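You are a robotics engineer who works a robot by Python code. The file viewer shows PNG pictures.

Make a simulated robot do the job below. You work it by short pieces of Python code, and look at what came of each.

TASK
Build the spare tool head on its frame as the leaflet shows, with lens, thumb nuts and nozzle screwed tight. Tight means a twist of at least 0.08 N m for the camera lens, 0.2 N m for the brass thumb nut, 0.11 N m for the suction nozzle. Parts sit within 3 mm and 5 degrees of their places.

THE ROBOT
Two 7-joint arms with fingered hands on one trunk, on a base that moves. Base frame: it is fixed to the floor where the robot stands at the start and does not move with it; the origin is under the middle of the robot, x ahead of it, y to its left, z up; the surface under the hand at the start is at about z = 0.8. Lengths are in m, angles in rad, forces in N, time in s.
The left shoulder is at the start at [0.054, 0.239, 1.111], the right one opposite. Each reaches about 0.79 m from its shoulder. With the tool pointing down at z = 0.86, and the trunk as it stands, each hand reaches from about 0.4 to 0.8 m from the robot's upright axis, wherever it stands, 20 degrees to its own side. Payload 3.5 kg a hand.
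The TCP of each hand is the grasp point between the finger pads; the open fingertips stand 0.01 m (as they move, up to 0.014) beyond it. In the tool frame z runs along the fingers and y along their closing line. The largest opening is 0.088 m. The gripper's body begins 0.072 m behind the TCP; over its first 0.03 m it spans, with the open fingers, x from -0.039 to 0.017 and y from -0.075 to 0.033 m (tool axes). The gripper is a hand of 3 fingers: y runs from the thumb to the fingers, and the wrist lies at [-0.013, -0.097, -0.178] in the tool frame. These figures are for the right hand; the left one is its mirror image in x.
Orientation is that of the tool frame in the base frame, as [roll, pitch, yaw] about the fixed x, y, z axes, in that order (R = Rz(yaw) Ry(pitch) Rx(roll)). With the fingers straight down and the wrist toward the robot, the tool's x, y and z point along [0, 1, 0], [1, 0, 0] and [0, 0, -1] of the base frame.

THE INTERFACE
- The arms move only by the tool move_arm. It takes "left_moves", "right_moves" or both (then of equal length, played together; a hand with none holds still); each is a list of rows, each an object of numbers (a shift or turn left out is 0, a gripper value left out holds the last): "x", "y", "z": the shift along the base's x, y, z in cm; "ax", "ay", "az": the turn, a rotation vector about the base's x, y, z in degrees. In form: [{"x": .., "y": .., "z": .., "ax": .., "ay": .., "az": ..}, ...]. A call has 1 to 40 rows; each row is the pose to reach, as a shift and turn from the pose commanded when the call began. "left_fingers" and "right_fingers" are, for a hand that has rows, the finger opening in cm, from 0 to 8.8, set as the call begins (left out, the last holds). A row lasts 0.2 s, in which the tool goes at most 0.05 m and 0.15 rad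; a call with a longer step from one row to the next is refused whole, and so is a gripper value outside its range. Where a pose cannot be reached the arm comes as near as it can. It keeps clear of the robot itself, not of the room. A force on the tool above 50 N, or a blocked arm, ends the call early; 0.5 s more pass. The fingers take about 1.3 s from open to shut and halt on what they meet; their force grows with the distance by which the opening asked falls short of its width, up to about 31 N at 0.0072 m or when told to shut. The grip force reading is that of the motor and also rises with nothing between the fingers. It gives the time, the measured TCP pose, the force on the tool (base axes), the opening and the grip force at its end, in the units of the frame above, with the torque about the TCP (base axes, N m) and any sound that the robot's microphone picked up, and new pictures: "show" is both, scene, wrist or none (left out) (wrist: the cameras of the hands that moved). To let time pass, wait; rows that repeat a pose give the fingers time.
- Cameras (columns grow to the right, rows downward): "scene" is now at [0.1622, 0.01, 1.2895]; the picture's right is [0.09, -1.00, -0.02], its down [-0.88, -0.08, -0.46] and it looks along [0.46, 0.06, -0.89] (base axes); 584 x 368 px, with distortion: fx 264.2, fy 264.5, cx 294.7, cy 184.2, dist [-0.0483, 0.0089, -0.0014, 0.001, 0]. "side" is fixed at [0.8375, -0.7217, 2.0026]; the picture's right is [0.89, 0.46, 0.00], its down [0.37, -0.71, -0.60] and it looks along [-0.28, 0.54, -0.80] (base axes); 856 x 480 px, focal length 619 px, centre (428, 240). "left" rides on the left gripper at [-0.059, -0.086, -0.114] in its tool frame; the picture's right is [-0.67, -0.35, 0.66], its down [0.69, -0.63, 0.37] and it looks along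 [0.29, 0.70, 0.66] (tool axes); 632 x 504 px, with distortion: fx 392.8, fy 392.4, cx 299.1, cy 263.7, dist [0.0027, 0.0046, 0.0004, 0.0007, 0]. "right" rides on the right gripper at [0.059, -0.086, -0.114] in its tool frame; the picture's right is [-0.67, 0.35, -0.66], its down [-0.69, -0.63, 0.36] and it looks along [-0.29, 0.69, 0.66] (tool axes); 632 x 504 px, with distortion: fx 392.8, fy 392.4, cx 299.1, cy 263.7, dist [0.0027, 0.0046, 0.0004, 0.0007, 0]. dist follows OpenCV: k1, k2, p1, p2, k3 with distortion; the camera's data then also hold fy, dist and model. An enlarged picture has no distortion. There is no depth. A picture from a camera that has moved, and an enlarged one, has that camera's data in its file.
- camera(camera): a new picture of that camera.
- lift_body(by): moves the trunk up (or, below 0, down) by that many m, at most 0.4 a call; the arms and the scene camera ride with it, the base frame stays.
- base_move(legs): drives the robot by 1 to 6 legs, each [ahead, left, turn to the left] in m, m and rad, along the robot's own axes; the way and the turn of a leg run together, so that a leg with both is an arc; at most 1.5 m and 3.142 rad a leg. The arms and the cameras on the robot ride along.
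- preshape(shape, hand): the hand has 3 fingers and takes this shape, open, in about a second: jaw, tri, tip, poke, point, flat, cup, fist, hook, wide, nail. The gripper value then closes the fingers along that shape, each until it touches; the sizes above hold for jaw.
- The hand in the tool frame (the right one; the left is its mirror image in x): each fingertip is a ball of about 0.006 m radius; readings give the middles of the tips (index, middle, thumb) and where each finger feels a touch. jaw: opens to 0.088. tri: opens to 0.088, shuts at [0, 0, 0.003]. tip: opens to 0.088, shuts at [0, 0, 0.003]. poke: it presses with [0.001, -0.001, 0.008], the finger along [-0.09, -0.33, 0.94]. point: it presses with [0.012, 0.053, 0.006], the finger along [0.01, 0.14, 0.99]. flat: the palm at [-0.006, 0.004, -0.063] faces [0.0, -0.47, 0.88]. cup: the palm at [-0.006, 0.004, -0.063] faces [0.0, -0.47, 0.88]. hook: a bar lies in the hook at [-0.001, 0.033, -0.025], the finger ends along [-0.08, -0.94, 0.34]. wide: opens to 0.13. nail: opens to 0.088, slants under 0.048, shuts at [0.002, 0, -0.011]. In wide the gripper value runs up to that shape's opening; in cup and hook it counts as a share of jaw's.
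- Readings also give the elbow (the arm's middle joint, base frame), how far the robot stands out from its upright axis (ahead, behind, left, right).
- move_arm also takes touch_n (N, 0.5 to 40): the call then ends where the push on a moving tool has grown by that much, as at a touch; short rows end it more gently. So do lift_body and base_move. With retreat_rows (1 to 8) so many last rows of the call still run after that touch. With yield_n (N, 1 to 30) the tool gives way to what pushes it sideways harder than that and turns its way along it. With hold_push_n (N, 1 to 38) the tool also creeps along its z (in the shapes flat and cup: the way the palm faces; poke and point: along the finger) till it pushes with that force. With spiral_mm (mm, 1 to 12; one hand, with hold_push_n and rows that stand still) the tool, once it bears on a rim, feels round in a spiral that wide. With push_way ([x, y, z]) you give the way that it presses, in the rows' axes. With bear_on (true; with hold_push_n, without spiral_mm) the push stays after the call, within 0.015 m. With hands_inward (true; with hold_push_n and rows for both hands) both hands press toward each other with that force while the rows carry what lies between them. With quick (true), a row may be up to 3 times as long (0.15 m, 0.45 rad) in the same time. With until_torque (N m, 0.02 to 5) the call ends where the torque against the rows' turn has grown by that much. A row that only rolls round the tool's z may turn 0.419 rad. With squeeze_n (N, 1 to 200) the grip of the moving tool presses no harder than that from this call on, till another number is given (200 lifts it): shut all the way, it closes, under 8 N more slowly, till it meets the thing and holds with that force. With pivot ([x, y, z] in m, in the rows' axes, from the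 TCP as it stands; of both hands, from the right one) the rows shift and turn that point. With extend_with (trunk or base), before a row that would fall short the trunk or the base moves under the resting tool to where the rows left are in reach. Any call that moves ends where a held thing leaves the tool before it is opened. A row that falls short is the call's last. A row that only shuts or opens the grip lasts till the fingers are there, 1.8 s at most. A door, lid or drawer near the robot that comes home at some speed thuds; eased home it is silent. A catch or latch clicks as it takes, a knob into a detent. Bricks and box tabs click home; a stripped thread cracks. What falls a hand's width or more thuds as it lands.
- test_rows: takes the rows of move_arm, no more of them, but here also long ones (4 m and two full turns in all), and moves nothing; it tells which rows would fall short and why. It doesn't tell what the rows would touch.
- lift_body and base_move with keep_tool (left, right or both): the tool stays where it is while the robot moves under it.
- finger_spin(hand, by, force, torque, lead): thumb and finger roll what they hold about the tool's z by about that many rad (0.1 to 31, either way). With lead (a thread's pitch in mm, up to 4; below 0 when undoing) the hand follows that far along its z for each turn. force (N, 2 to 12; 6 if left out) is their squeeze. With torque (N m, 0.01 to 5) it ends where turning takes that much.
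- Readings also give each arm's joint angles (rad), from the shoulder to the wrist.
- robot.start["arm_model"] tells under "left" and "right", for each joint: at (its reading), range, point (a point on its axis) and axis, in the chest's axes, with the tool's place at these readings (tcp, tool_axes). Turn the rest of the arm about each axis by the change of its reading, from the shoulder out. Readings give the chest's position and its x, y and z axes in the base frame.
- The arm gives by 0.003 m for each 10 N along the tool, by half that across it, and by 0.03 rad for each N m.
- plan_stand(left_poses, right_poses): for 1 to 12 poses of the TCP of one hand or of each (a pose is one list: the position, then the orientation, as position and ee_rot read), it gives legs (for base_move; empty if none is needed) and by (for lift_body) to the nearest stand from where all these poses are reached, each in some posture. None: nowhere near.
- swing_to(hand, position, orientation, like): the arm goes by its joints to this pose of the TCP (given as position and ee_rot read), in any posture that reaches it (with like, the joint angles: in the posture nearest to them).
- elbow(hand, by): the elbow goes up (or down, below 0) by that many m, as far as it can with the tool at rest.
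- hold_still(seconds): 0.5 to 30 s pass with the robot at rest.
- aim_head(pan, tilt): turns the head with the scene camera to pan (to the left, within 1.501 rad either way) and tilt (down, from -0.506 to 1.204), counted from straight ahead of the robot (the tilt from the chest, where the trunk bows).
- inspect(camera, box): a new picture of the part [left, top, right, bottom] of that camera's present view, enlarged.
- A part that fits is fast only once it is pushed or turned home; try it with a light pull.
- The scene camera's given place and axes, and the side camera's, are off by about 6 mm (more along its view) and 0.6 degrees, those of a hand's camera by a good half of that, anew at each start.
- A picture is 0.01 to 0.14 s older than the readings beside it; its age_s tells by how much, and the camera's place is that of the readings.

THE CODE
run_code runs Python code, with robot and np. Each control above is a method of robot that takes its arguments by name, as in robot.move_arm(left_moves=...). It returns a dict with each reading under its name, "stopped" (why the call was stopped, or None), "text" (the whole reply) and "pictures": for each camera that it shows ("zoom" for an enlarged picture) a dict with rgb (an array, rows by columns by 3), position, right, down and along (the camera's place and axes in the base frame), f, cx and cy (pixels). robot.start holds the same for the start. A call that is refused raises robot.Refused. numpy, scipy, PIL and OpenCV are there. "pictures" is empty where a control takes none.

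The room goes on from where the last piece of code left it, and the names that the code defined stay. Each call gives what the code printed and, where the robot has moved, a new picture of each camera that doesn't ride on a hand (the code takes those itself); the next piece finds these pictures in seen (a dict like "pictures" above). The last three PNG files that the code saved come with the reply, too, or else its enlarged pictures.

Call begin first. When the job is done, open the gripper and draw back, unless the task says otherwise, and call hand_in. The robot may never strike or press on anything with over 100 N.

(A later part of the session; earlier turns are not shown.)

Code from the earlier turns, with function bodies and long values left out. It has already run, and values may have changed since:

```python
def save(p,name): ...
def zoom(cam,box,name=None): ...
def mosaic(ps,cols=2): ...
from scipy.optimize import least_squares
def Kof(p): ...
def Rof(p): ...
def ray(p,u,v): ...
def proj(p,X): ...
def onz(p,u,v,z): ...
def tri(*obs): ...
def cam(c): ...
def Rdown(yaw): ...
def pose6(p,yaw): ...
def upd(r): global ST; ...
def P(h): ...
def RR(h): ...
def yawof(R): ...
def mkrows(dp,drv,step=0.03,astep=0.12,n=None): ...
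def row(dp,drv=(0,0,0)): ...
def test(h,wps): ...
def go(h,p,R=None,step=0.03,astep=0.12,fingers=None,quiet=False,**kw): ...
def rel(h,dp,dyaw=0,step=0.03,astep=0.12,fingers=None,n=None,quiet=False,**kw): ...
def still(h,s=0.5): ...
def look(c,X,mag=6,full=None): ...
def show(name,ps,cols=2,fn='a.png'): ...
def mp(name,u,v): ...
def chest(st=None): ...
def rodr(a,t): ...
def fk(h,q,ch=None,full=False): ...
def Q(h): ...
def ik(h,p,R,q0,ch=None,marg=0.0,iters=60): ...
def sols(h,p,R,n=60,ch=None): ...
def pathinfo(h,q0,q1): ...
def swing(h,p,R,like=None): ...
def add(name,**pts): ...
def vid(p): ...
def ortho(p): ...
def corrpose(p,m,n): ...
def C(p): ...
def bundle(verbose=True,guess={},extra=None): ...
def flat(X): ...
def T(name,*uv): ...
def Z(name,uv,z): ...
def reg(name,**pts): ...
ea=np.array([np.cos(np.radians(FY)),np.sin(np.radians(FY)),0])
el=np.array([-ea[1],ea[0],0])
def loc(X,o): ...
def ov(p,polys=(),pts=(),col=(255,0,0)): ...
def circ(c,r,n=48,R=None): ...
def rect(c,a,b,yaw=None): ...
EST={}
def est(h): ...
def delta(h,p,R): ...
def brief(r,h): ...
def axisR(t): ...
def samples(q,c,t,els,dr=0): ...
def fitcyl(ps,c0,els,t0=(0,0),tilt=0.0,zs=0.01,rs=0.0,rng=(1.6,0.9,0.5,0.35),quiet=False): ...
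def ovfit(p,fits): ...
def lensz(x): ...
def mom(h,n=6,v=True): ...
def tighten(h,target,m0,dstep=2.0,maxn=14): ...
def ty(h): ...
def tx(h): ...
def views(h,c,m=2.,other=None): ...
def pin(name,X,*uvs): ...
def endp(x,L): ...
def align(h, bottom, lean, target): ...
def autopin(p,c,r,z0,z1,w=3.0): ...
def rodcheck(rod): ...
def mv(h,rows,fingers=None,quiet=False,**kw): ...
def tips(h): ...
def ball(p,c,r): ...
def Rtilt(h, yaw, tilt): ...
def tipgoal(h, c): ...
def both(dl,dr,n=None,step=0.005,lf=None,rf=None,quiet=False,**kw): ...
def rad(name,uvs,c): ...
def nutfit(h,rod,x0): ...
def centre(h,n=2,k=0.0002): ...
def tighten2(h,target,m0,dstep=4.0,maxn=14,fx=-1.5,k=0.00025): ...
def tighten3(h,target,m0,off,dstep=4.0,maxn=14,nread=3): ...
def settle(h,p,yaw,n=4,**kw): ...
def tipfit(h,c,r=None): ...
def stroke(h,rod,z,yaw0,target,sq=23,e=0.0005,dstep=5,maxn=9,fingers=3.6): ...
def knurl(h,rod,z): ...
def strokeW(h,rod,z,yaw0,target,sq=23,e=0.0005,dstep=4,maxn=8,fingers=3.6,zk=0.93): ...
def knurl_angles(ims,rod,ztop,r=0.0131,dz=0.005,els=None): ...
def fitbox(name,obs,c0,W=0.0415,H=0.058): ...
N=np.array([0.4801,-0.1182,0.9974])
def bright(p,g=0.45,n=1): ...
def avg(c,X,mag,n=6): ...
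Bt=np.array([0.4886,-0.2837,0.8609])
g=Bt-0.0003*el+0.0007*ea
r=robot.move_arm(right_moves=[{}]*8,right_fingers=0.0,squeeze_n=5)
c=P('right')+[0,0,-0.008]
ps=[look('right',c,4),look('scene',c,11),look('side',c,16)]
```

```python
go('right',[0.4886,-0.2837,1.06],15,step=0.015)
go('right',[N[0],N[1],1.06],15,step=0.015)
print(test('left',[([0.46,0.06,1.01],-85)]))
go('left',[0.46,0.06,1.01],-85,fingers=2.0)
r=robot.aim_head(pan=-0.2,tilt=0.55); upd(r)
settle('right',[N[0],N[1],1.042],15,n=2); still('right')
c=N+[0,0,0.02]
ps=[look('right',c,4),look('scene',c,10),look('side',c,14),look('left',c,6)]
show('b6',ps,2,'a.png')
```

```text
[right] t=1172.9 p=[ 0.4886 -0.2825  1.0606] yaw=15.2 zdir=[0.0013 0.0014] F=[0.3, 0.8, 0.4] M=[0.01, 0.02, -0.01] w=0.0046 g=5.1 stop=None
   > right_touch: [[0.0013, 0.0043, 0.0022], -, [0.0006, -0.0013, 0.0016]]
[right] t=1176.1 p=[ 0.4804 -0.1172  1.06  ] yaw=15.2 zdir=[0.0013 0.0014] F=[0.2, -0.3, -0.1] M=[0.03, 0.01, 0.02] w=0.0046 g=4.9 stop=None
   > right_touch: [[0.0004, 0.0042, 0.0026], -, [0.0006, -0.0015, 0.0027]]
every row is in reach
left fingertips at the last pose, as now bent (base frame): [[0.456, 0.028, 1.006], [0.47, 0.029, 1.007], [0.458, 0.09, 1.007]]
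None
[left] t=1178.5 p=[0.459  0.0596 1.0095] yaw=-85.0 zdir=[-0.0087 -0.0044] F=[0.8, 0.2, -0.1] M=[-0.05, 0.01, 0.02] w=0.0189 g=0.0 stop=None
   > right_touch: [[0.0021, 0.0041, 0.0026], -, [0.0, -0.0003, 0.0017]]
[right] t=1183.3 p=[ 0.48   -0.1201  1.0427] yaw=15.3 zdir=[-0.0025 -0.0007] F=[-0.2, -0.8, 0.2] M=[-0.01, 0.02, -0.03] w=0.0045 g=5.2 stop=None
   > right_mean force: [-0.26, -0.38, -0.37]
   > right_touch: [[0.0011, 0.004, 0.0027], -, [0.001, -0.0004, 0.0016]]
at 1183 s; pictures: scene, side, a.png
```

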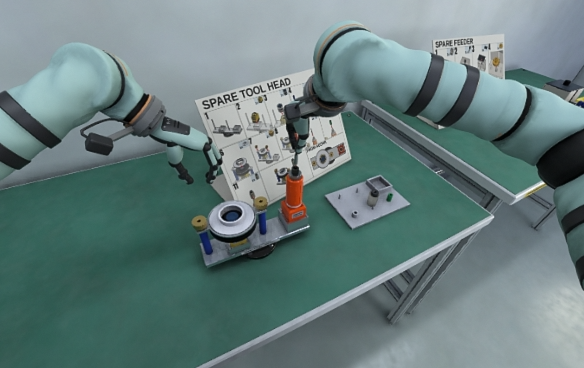

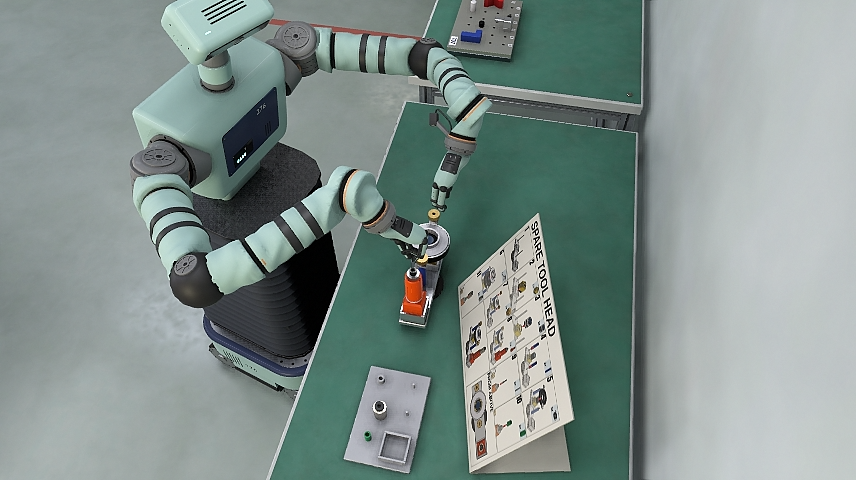

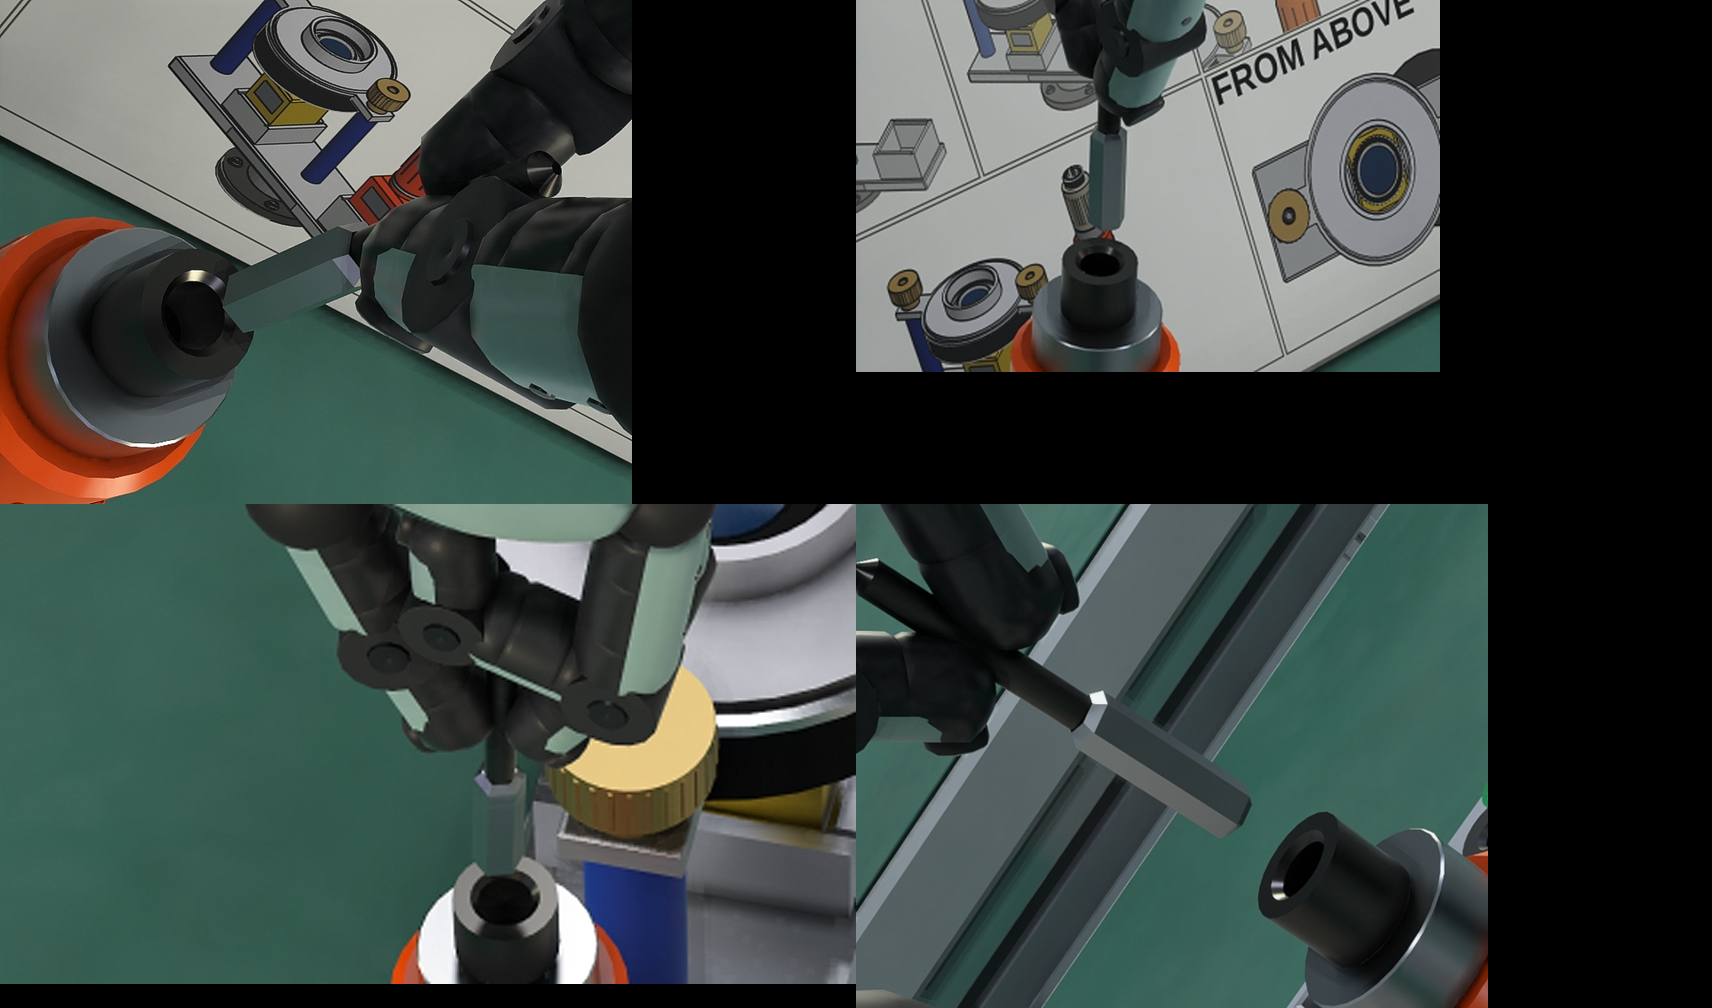

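```python
pin('b6',N,(196,313),(1099,261),(505,899),(1297,865))
def axfit(name,lines,z0):
    # lines: per view two pixels on the part's axis; returns the axis point at z0 and the lean (dx/dz,dy/dz)
    A=[];b=[]
    for (u1,v1),(u2,v2) in lines:
        p,a1,b1=mp(name,u1,v1); _,a2,b2=mp(name,u2,v2); q=C(p)
        for a_,b_ in((a1,b1),(a2,b2)):
            pass
        A.append((q,np.array([a1,b1]),np.array([a2,b2])))
    def res(x):
        r=[]
        for q,m1,m2 in A:
            X0=np.array([x[0],x[1],z0]); X1=X0+0.03*np.array([x[2],x[3],1]); a,b=proj(q,X0)[0],proj(q,X1)[0]; t=(b-a)/np.linalg.norm(b-a); n=np.array([-t[1],t[0]])
            k=np.linalg.norm(X0-q['position'])*1000/q['f']; r+=[(m1-a)@n*k,(m2-a)@n*k]
        return r
    s=least_squares(res,[N[0],N[1],0,0],x_scale=[1e-3,1e-3,.02,.02]); x=s.x
    print('axis at z0: rel N mm',((x[:2]-N[:2])*1000).round(2),'lean deg',np.degrees(x[2:]).round(1),'res',np.round(s.fun,2))
    return np.array([x[0],x[1],z0]),x[2:]
Bb=T('b6',(249,298),(1107,221),(495,860),(1234,812)); print((Bb-N)*1000)
b0,ln=axfit('b6',[((230,306),(553,172)),((1107,221),(1109,130)),((495,860),(501,779)),((1234,812),(868,577))],Bb[2])
x=fitcyl(ps,Bb,[('sil',0.0035,0.002,0.018),('sil',0.0021,0.024,0.028)],tilt=0.06,zs=1e-4,t0=ln); print((x[:3]-N)*1000)
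```

```text
pin right [-1.52  1.05] mm
pin scene [-0.23  0.73] mm
pin side [0.13 0.22] mm
pin left [0.02 0.89] mm
[ 0.4796 -0.1191  1.0077] [0.6 0.3 0.3 0.2]
[-0.4703 -0.8863 10.284 ]
axis at z0: rel N mm [-0.57 -0.8 ] lean deg [ 3.3 -0.3] res [-0.28  0.    0.29 -0.01 -0.22  0.25 -0.04  0.08]
fit [ 0.4796 -0.1191  1.0077] lean deg [2.8 0.5] dr mm 0.00 inliers 153 / 174
[-0.4784 -0.8979 10.284 ]
at 1183 s; pictures: none, as the robot has not moved
```

```python
r=align('right',np.array([0.4796,-0.1191,1.0077]),np.radians([3.0,0.1]),N+[0,0,0.0045])
still('right')
c=N+[0,0,0.018]
ps=[look('right',c,4),look('scene',c,10),look('side',c,14),look('left',c,5)]
show('b7',ps,2,'a.png')
```

```text
[right] t=1184.2 p=[ 0.4788 -0.1176  1.0375] yaw=15.3 zdir=[ 0.0533 -0.0031] F=[0.1, 0.0, 0.2] M=[-0.01, 0.0, -0.04] w=0.0045 g=5.3 stop=None
   > right_touch: [[0.0009, 0.0041, 0.0029], -, [0.0015, 0.0004, 0.0029]]
[right] t=1184.7 p=[ 0.479  -0.1176  1.0377] yaw=15.3 zdir=[ 0.0533 -0.0031] F=[0.9, -0.2, 0.0] M=[-0.02, 0.02, -0.01] w=0.0045 g=5.6 stop=None
   > right_mean force: [-0.24, 0.45, 0.18]
   > right_touch: [[0.001, 0.0042, 0.0033], -, [0.0007, 0.0, 0.002]]
at 1185 s; pictures: scene, side, a.png
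```

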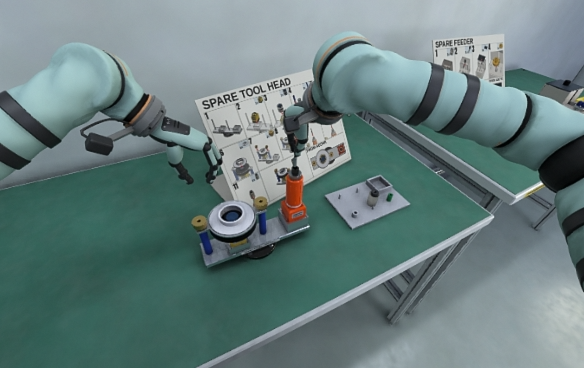

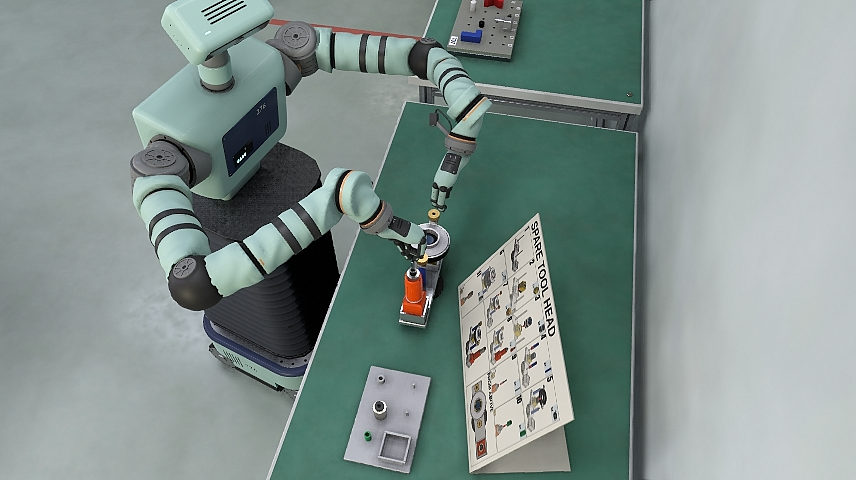

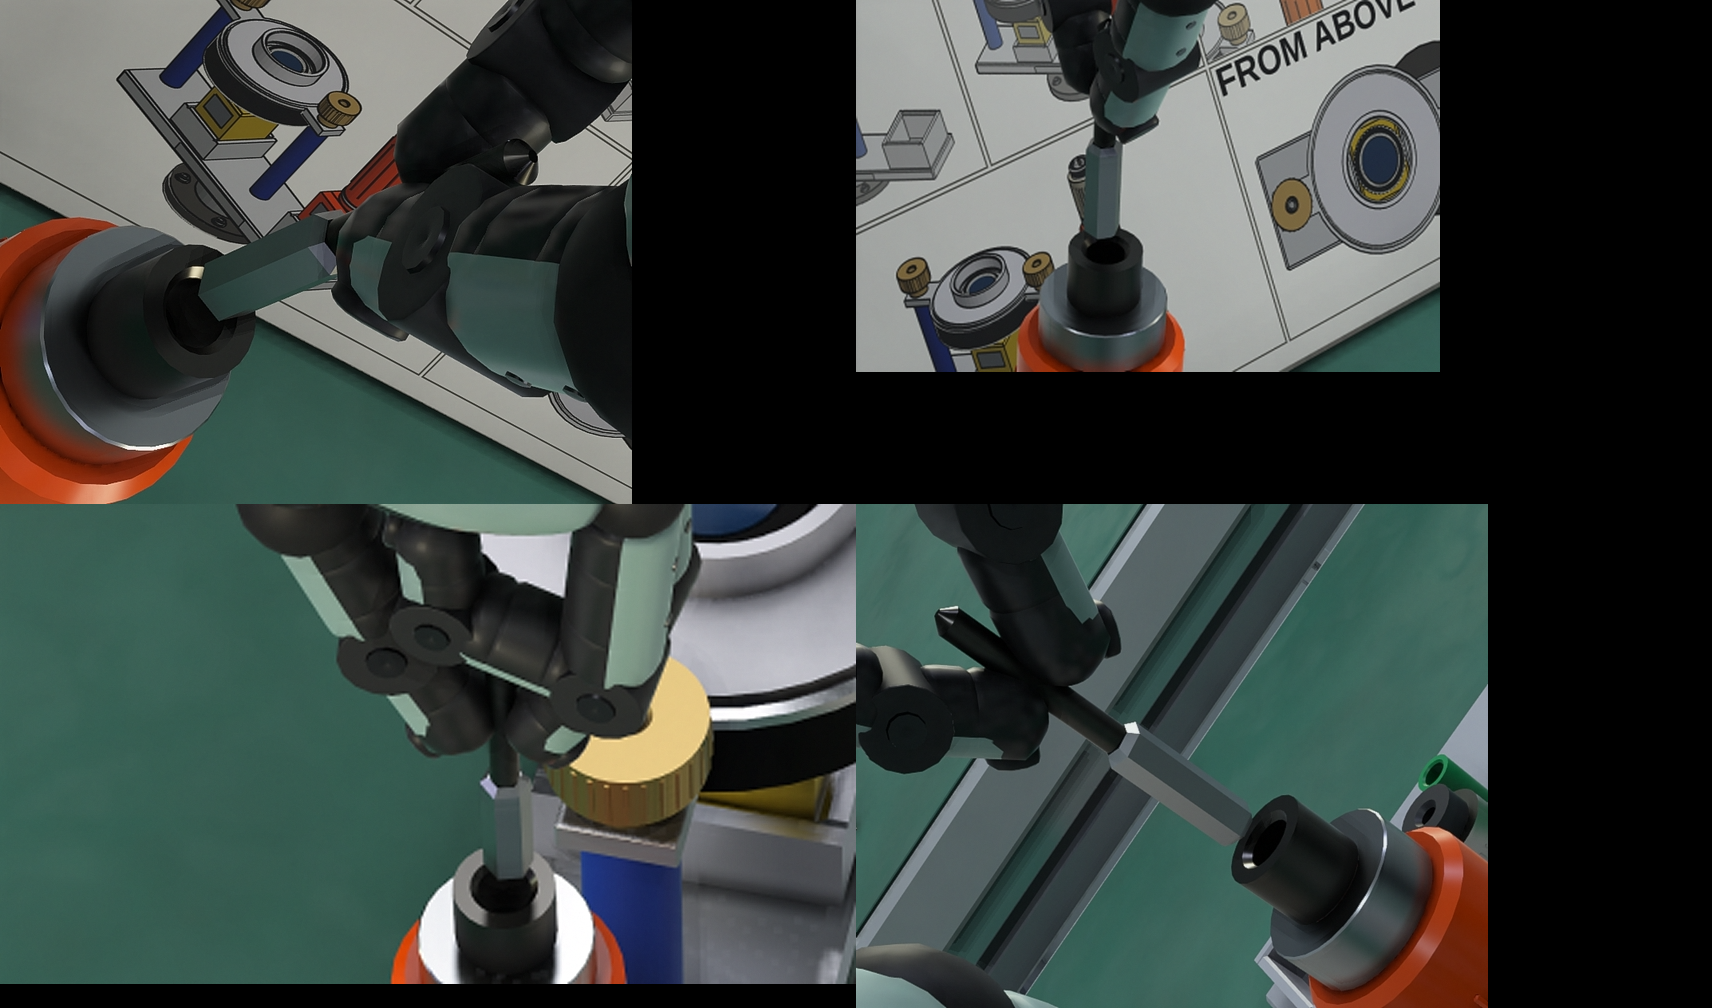

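```python
pin('b7',N,(198,310),(1105,248),(505,888),(1264,840))
x=fitcyl(ps,N+[0,0,0.0045],[('sil',0.0035,0.003,0.018),('sil',0.0021,0.024,0.028)],tilt=0.06,zs=1e-4); print((x[:3]-N)*1000)
b0,ln=axfit('b7',[((205,294),(530,160)),((1102,228),(1104,148)),((508,862),(506,783)),((1238,822),(944,616))],N[2]+0.0045)
```

```text
pin right [-1.36  0.92] mm
pin scene [-0.16  0.39] mm
pin side [0.39 0.13] mm
pin left [-0.  1.] mm
fit [ 0.4804 -0.1172  1.0019] lean deg [-0.2  0.7] dr mm 0.00 inliers 152 / 170
[0.3026 0.9697 4.5   ]
axis at z0: rel N mm [-0.08  1.17] lean deg [ 0.4 -0.2] res [-0.26  0.01  0.34 -0.    0.1   0.29  0.25  0.08]
at 1185 s; pictures: none, as the robot has not moved
```

```python
rel('right',[-0.0001,-0.001,-0.002],n=3)
ps=[look('right',c,4),look('scene',c,10),look('side',c,14),look('left',c,5)]
show('b8',ps,2,'b.png')
r=rel('right',[0,0,-0.010],step=0.001,touch_n=2)
ps=[look('right',c,4),look('scene',c,10),look('side',c,14),look('left',c,5)]
show('b9',ps,2,'a.png')
```

```text
[right] t=1185.7 p=[ 0.479  -0.1183  1.0344] yaw=15.3 zdir=[ 0.0533 -0.0031] F=[0.6, 0.5, -0.4] M=[0.0, 0.0, -0.03] w=0.0045 g=5.1 stop=None
   > right_touch: [[0.0007, 0.0034, 0.0031], -, [0.0006, -0.0001, 0.002]]
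[right] t=1188.1 p=[ 0.4796 -0.1185  1.0245] yaw=15.3 zdir=[ 0.0533 -0.0031] F=[0.1, 0.2, 0.2] M=[-0.03, -0.01, 0.01] w=0.0045 g=4.3 stop=None
   > right_touch: [[0.0009, 0.0043, 0.0036], -, [0.0011, 0.0005, 0.002]]
at 1188 s; pictures: scene, side, b.png, a.png
```

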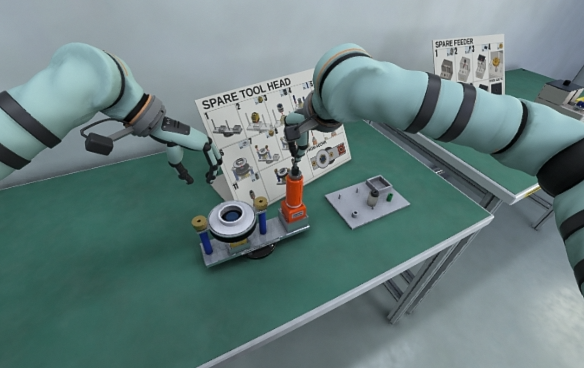

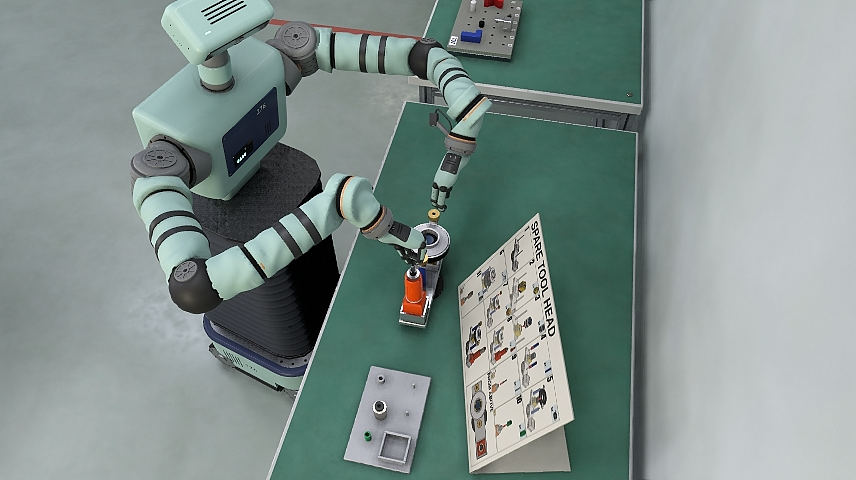

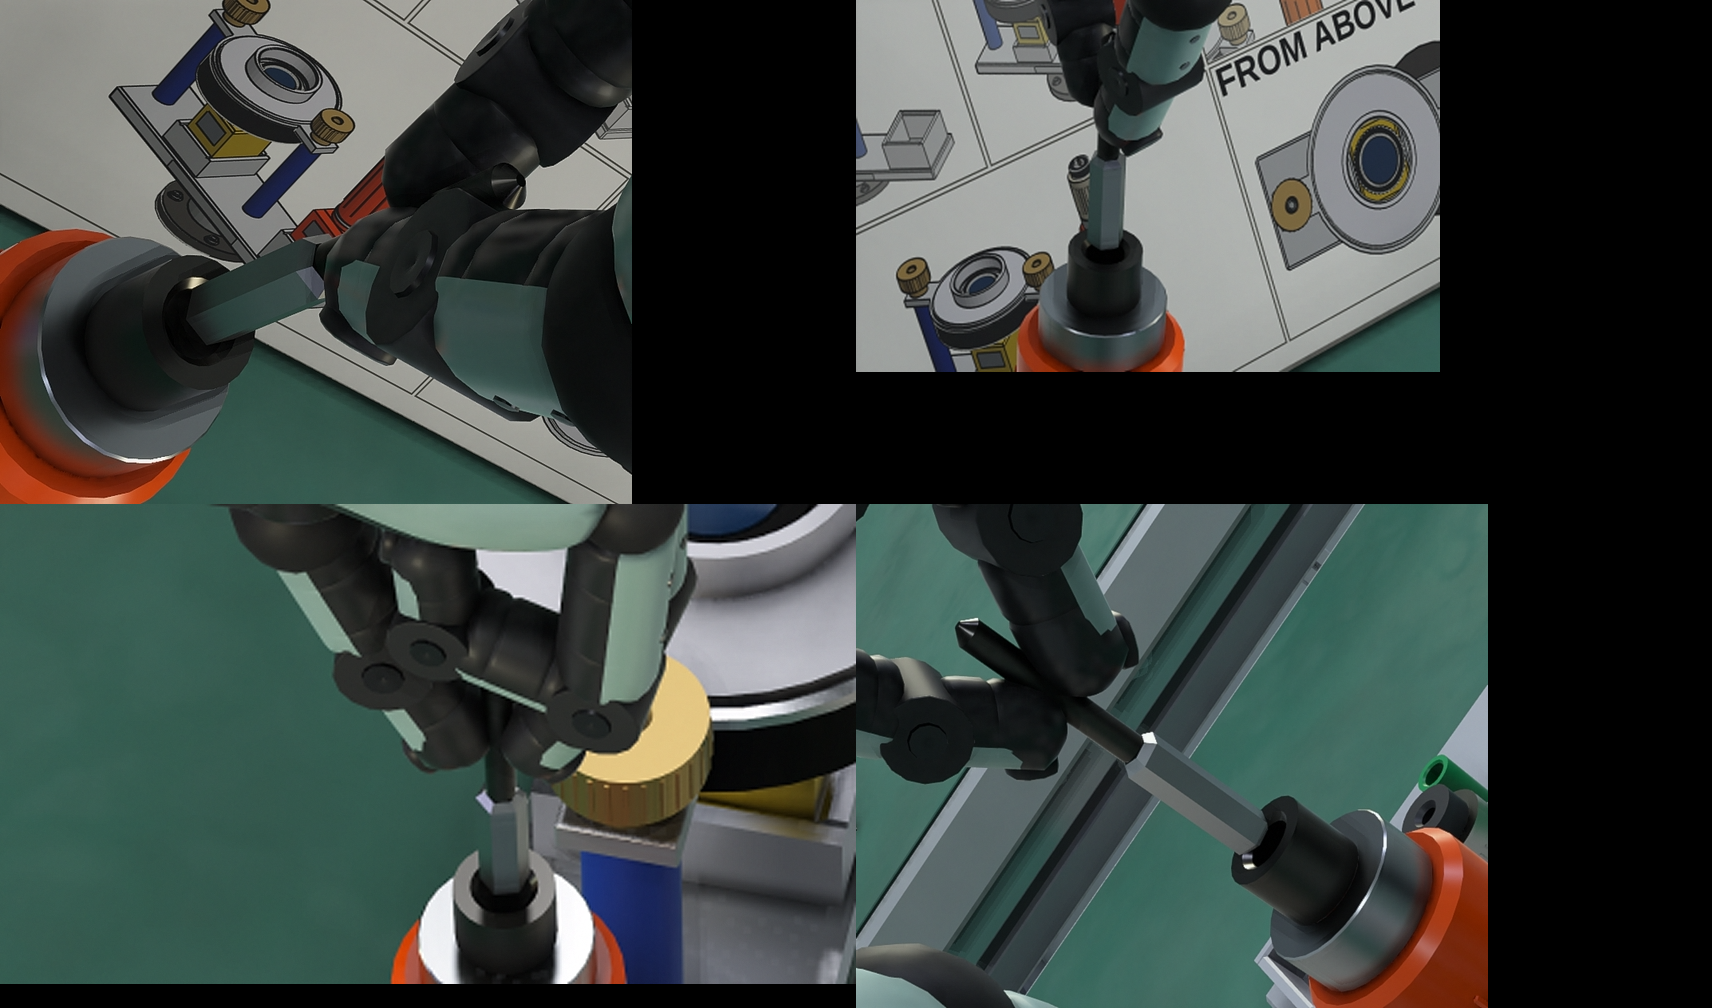

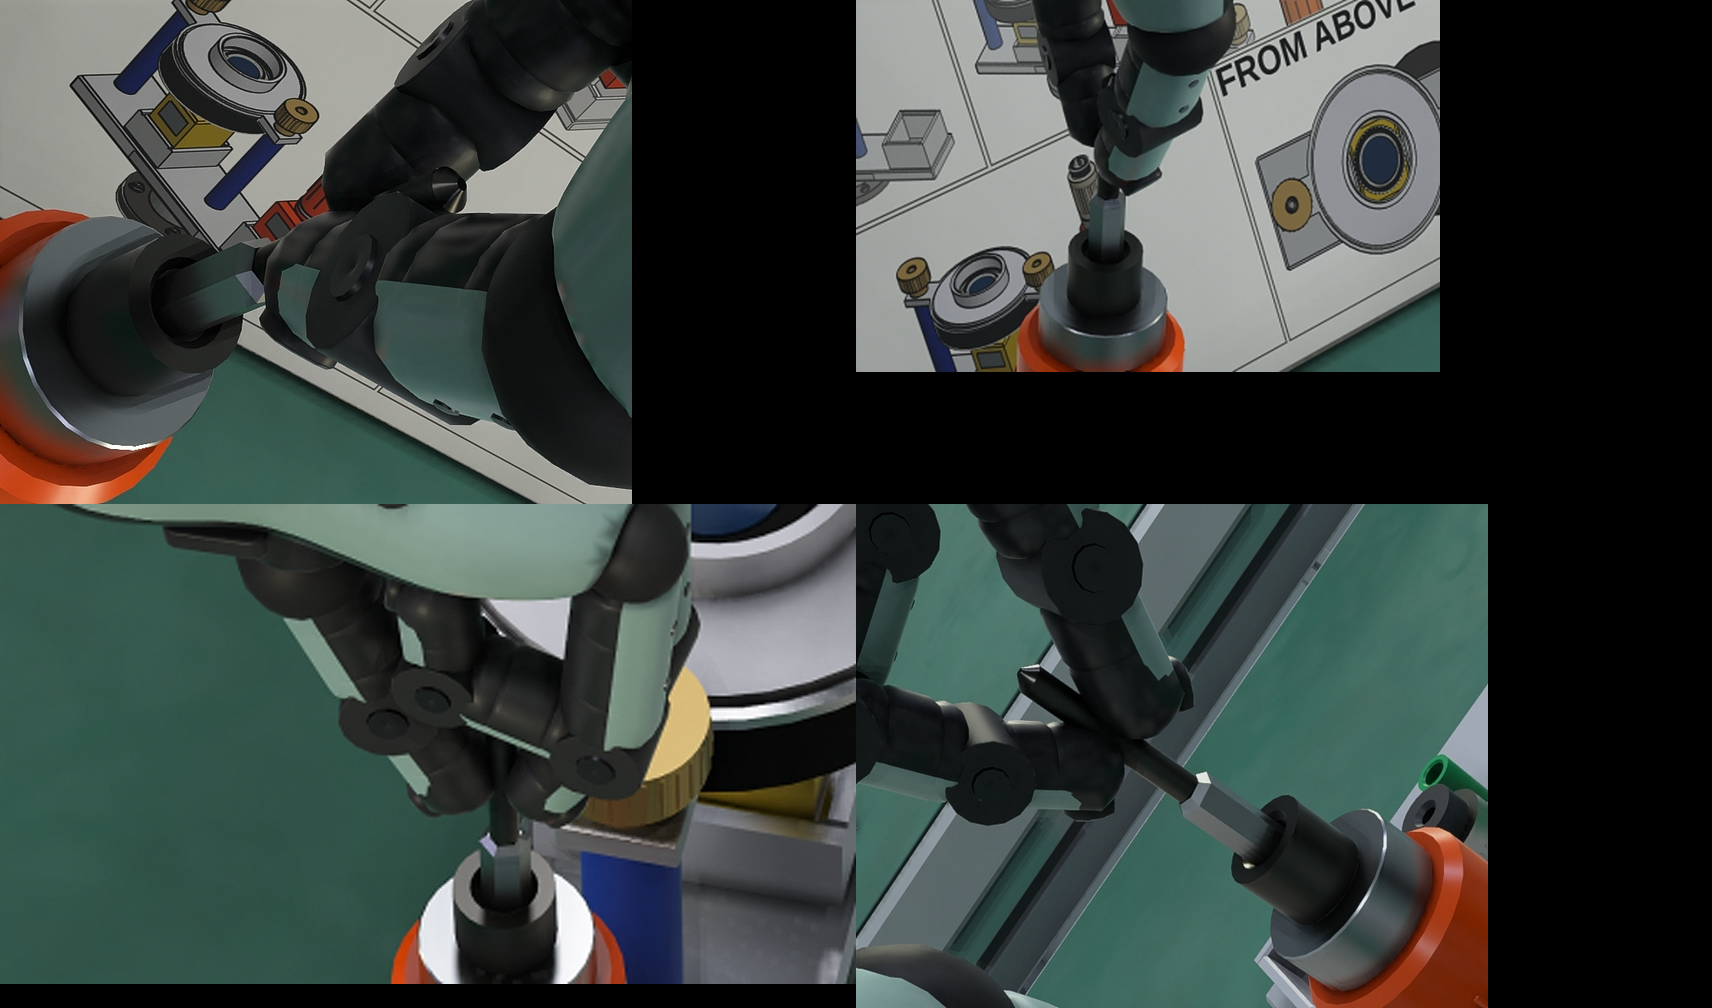

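```python
r=rel('right',[0,0,-0.010],step=0.001,touch_n=2.5); print(r['text'][:300]); print([ (k,r[k]) for k in r if 'sound' in k.lower()])
still('right')
c=N+[0,0,0.012]
ps=[look('right',c,4),look('scene',c,10),look('side',c,14),look('left',c,5)]
show('b9',ps,2,'a.png')
```

```text
[right] t=1190.1 p=[ 0.4795 -0.1182  1.019 ] yaw=15.3 zdir=[ 0.0533 -0.0031] F=[-0.8, 0.7, 1.8] M=[-0.01, 0.01, -0.04] w=0.0046 g=5.2 stop=stopped in row 8 (right hand): the force on the tool changed by as much as was asked; the commanded pose now lies on the row's line, as far along as the tool got
   > right_touch: [[0.0007, 0.0036, 0.003], -, [0.0009, 0.0008, 0.0017]]
   > heard: snap
t: 1190.1
left_position: [0.4591, 0.0611, 1.0097]
left_ee_rot: [3.136, 0.007, 0.091]
left_ft_force: [0.0, -0.4, -0.4]
left_moment: [-0.02, -0.09, 0.04]
left_gripper_width: 0.0189
left_grasp_force: 0.0
left_shape: tri
left_fingertips: [[-0.0068, 0.016, 0.0028], [0.0068, 0.016, 0.0027], [0.0001, -0.01
[]
[right] t=1190.6 p=[ 0.4794 -0.1183  1.019 ] yaw=15.3 zdir=[ 0.0533 -0.0031] F=[-0.4, -0.4, 2.2] M=[0.01, -0.02, -0.03] w=0.0046 g=5.1 stop=None
   > right_mean force: [-0.04, -0.05, 2.35]
   > right_touch: [[0.0014, 0.0035, 0.0031], -, [0.0011, 0.0006, 0.0024]]
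at 1191 s; pictures: scene, side, a.png
```

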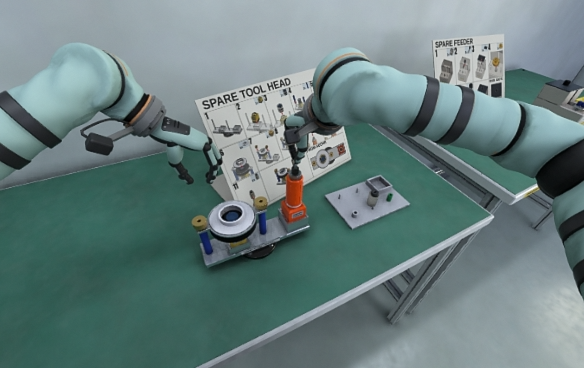

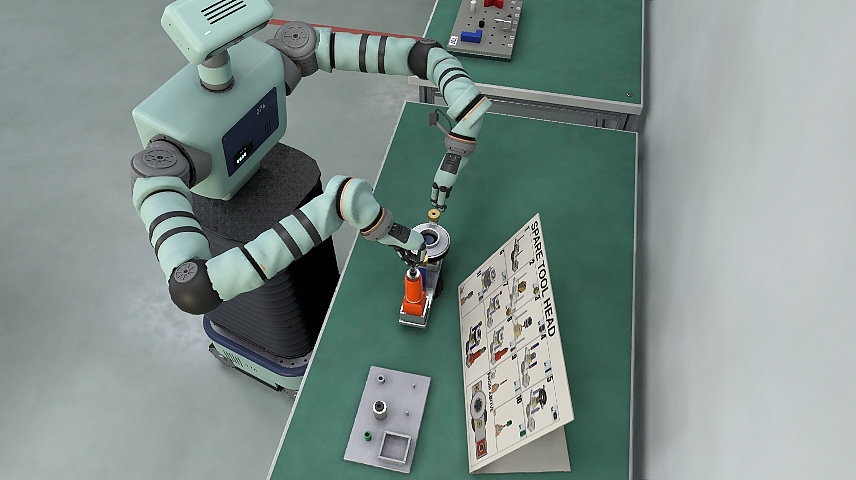

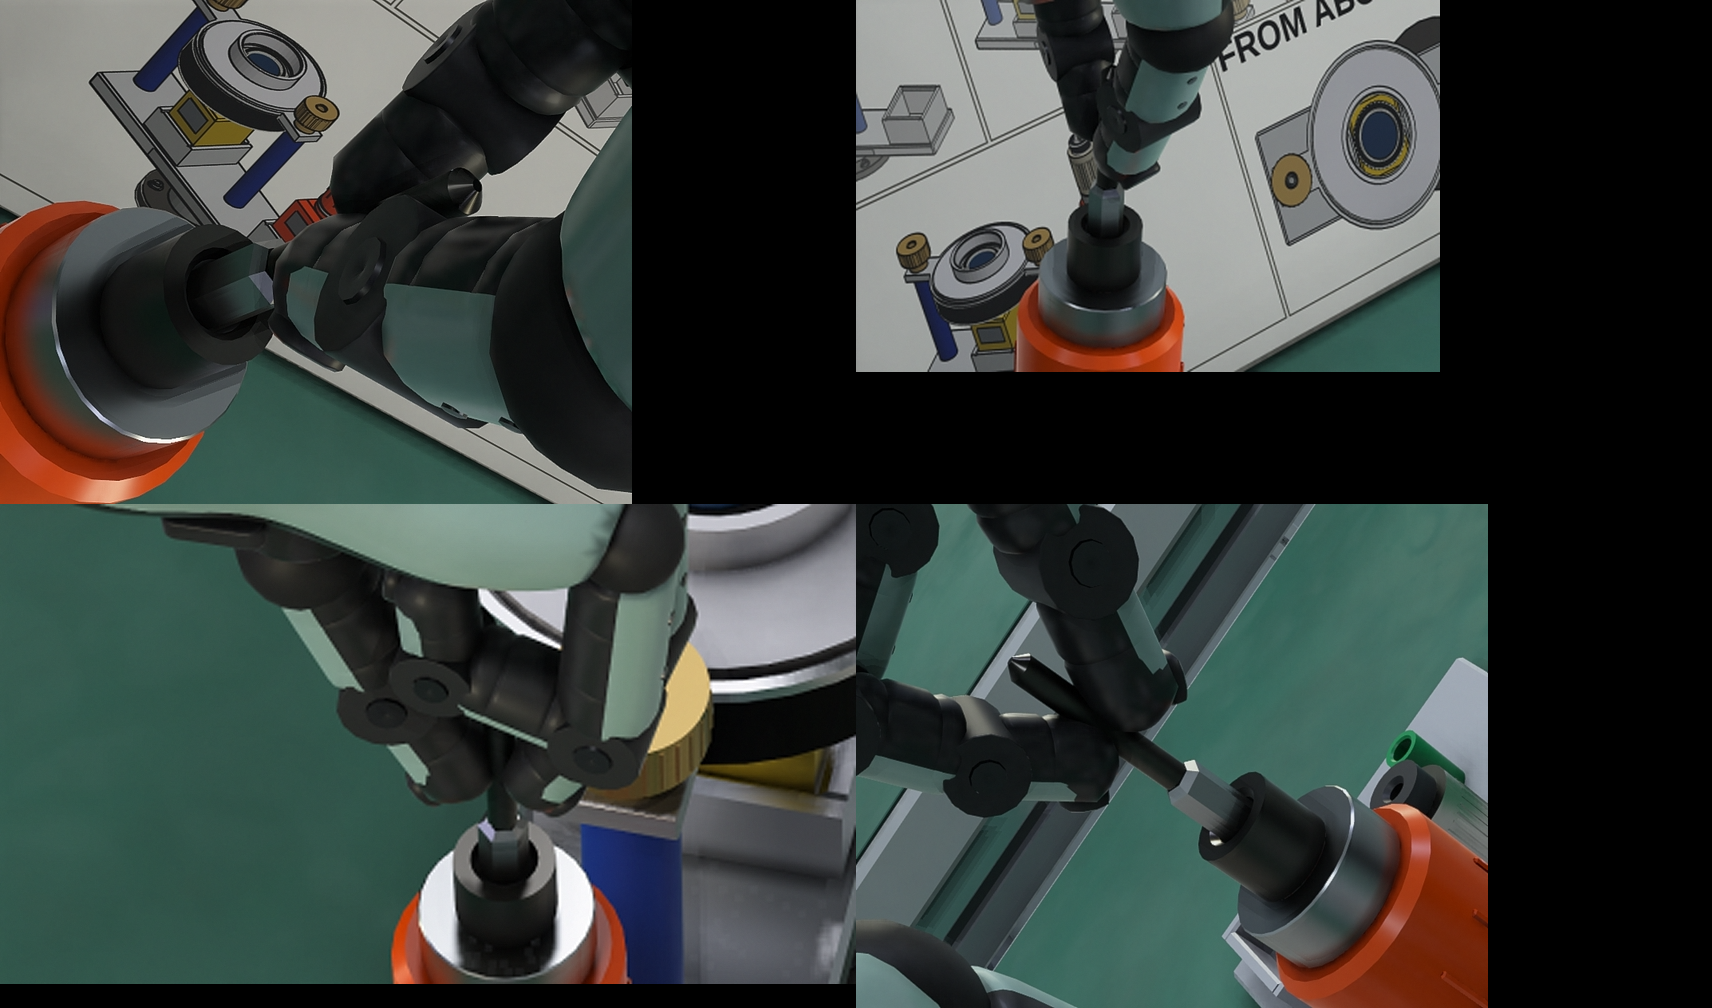

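```python
def mF(h,s=0.8):
    r=upd(robot.hold_still(seconds=s)); return np.array(r[h+'_mean force'])
up=0
for i in range(8):
    rel('right',[0,0,0.0005],quiet=True); up+=0.0005
    F=mF('right'); print(up,F,P('right'))
    if F[2]<-1.0: break
p1=look('left',c,5)
rel('right',[0,0,-0.0007],quiet=True); print(mF('right'))
r=robot.move_arm(right_moves=[{}]*12,right_fingers=1.6); upd(r); brief(r,'right')
p2=look('left',c,5)
show('b9',[p1,p2],2,'a.png')
```

```text
0.0005 [-0.63 -0.1   2.01] [ 0.4794 -0.1182  1.019 ]
0.001 [-0.73  0.1   0.62] [ 0.4778 -0.1194  1.0205]
0.0015 [-0.76  0.1  -0.44] [ 0.478  -0.1192  1.0208]
0.002 [-0.28  0.3  -0.55] [ 0.4782 -0.1192  1.0209]
0.0025 [-0.11  0.26 -2.  ] [ 0.4793 -0.1191  1.0209]
[-0.37  0.25 -1.85]
[right] t=1201.1 p=[ 0.4801 -0.1196  1.022 ] yaw=15.3 zdir=[ 0.0533 -0.0031] F=[0.2, -0.2, -0.5] M=[-0.01, 0.03, -0.04] w=0.0177 g=0.1 stop=None
   > right_mean force: [-0.05, -0.1, -0.22]
at 1201 s; pictures: scene, side, a.png
```

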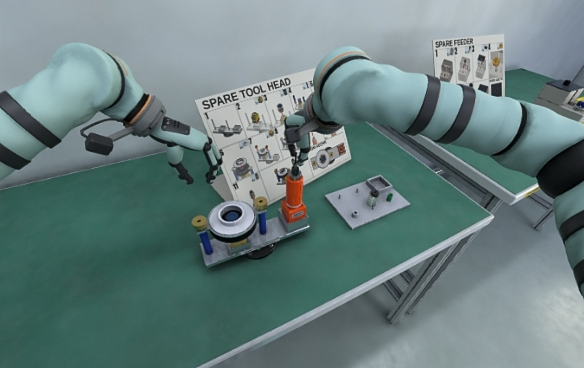

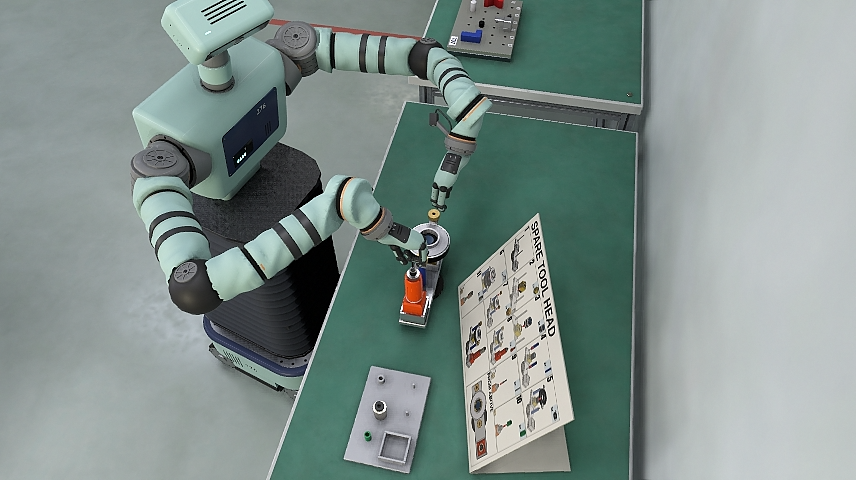

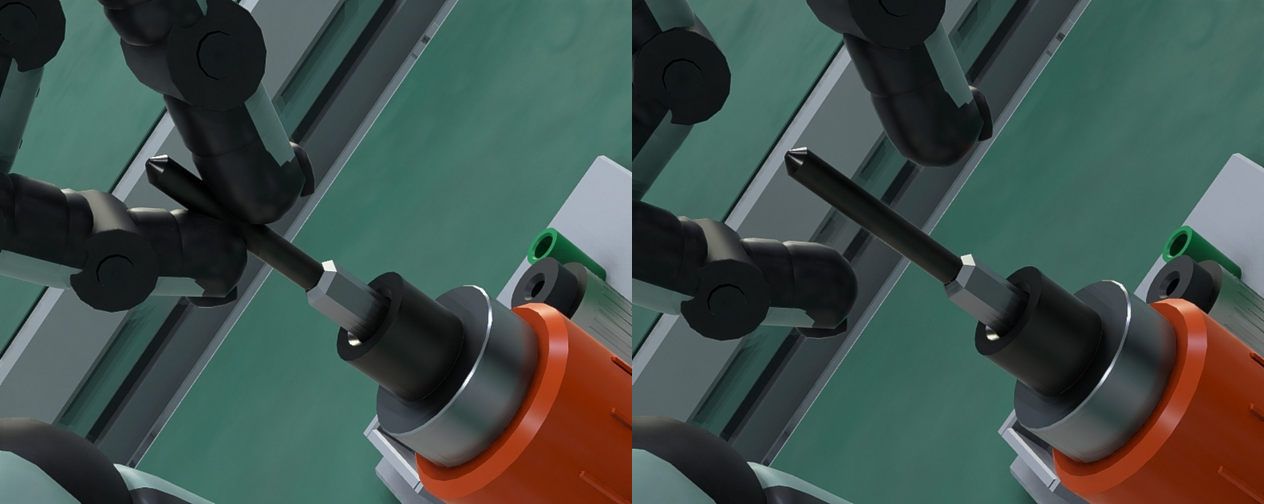

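```python
rel('right',[0,0,0.05],step=0.008)
go('right',[0.50,-0.22,1.07],15)
r=robot.preshape(shape='tri',hand='right'); upd(r); EST.pop('right',None)
go('right',[0.5266,-0.3989,1.0],-15,fingers=2.2)
r=robot.aim_head(pan=-0.45,tilt=0.7); upd(r)
go('right',[0.5266,-0.3989,0.88],-15)
settle('right',[0.5266,-0.3989,0.862],-15,n=2)
c=np.array([0.5266,-0.3989,0.83])
ps=[look('right',c,4),look('scene',c,11),look('side',c,16)]
show('s1',ps,2,'a.png')
```

```text
[right] t=1203.1 p=[ 0.4794 -0.118   1.0708] yaw=15.3 zdir=[ 0.0533 -0.0031] F=[0.3, -0.4, -0.3] M=[-0.01, -0.03, 0.02] w=0.0177 g=0.1 stop=None
[right] t=1204.5 p=[ 0.4986 -0.2197  1.07  ] yaw=14.8 zdir=[-0.0023  0.0025] F=[0.7, 0.1, 0.3] M=[-0.01, 0.02, -0.01] w=0.0177 g=0.0 stop=None
[right] t=1208.0 p=[ 0.5258 -0.3981  1.0025] yaw=-14.9 zdir=[0.0018 0.0006] F=[-0.6, 0.2, 0.0] M=[-0.02, 0.04, 0.01] w=0.0217 g=0.0 stop=None
[right] t=1210.6 p=[ 0.5286 -0.4014  0.8791] yaw=-14.9 zdir=[ 0.0003 -0.0011] F=[0.1, 0.3, 0.4] M=[0.01, 0.01, -0.01] w=0.0217 g=0.1 stop=None
at 1214 s; pictures: scene, side, a.png
```

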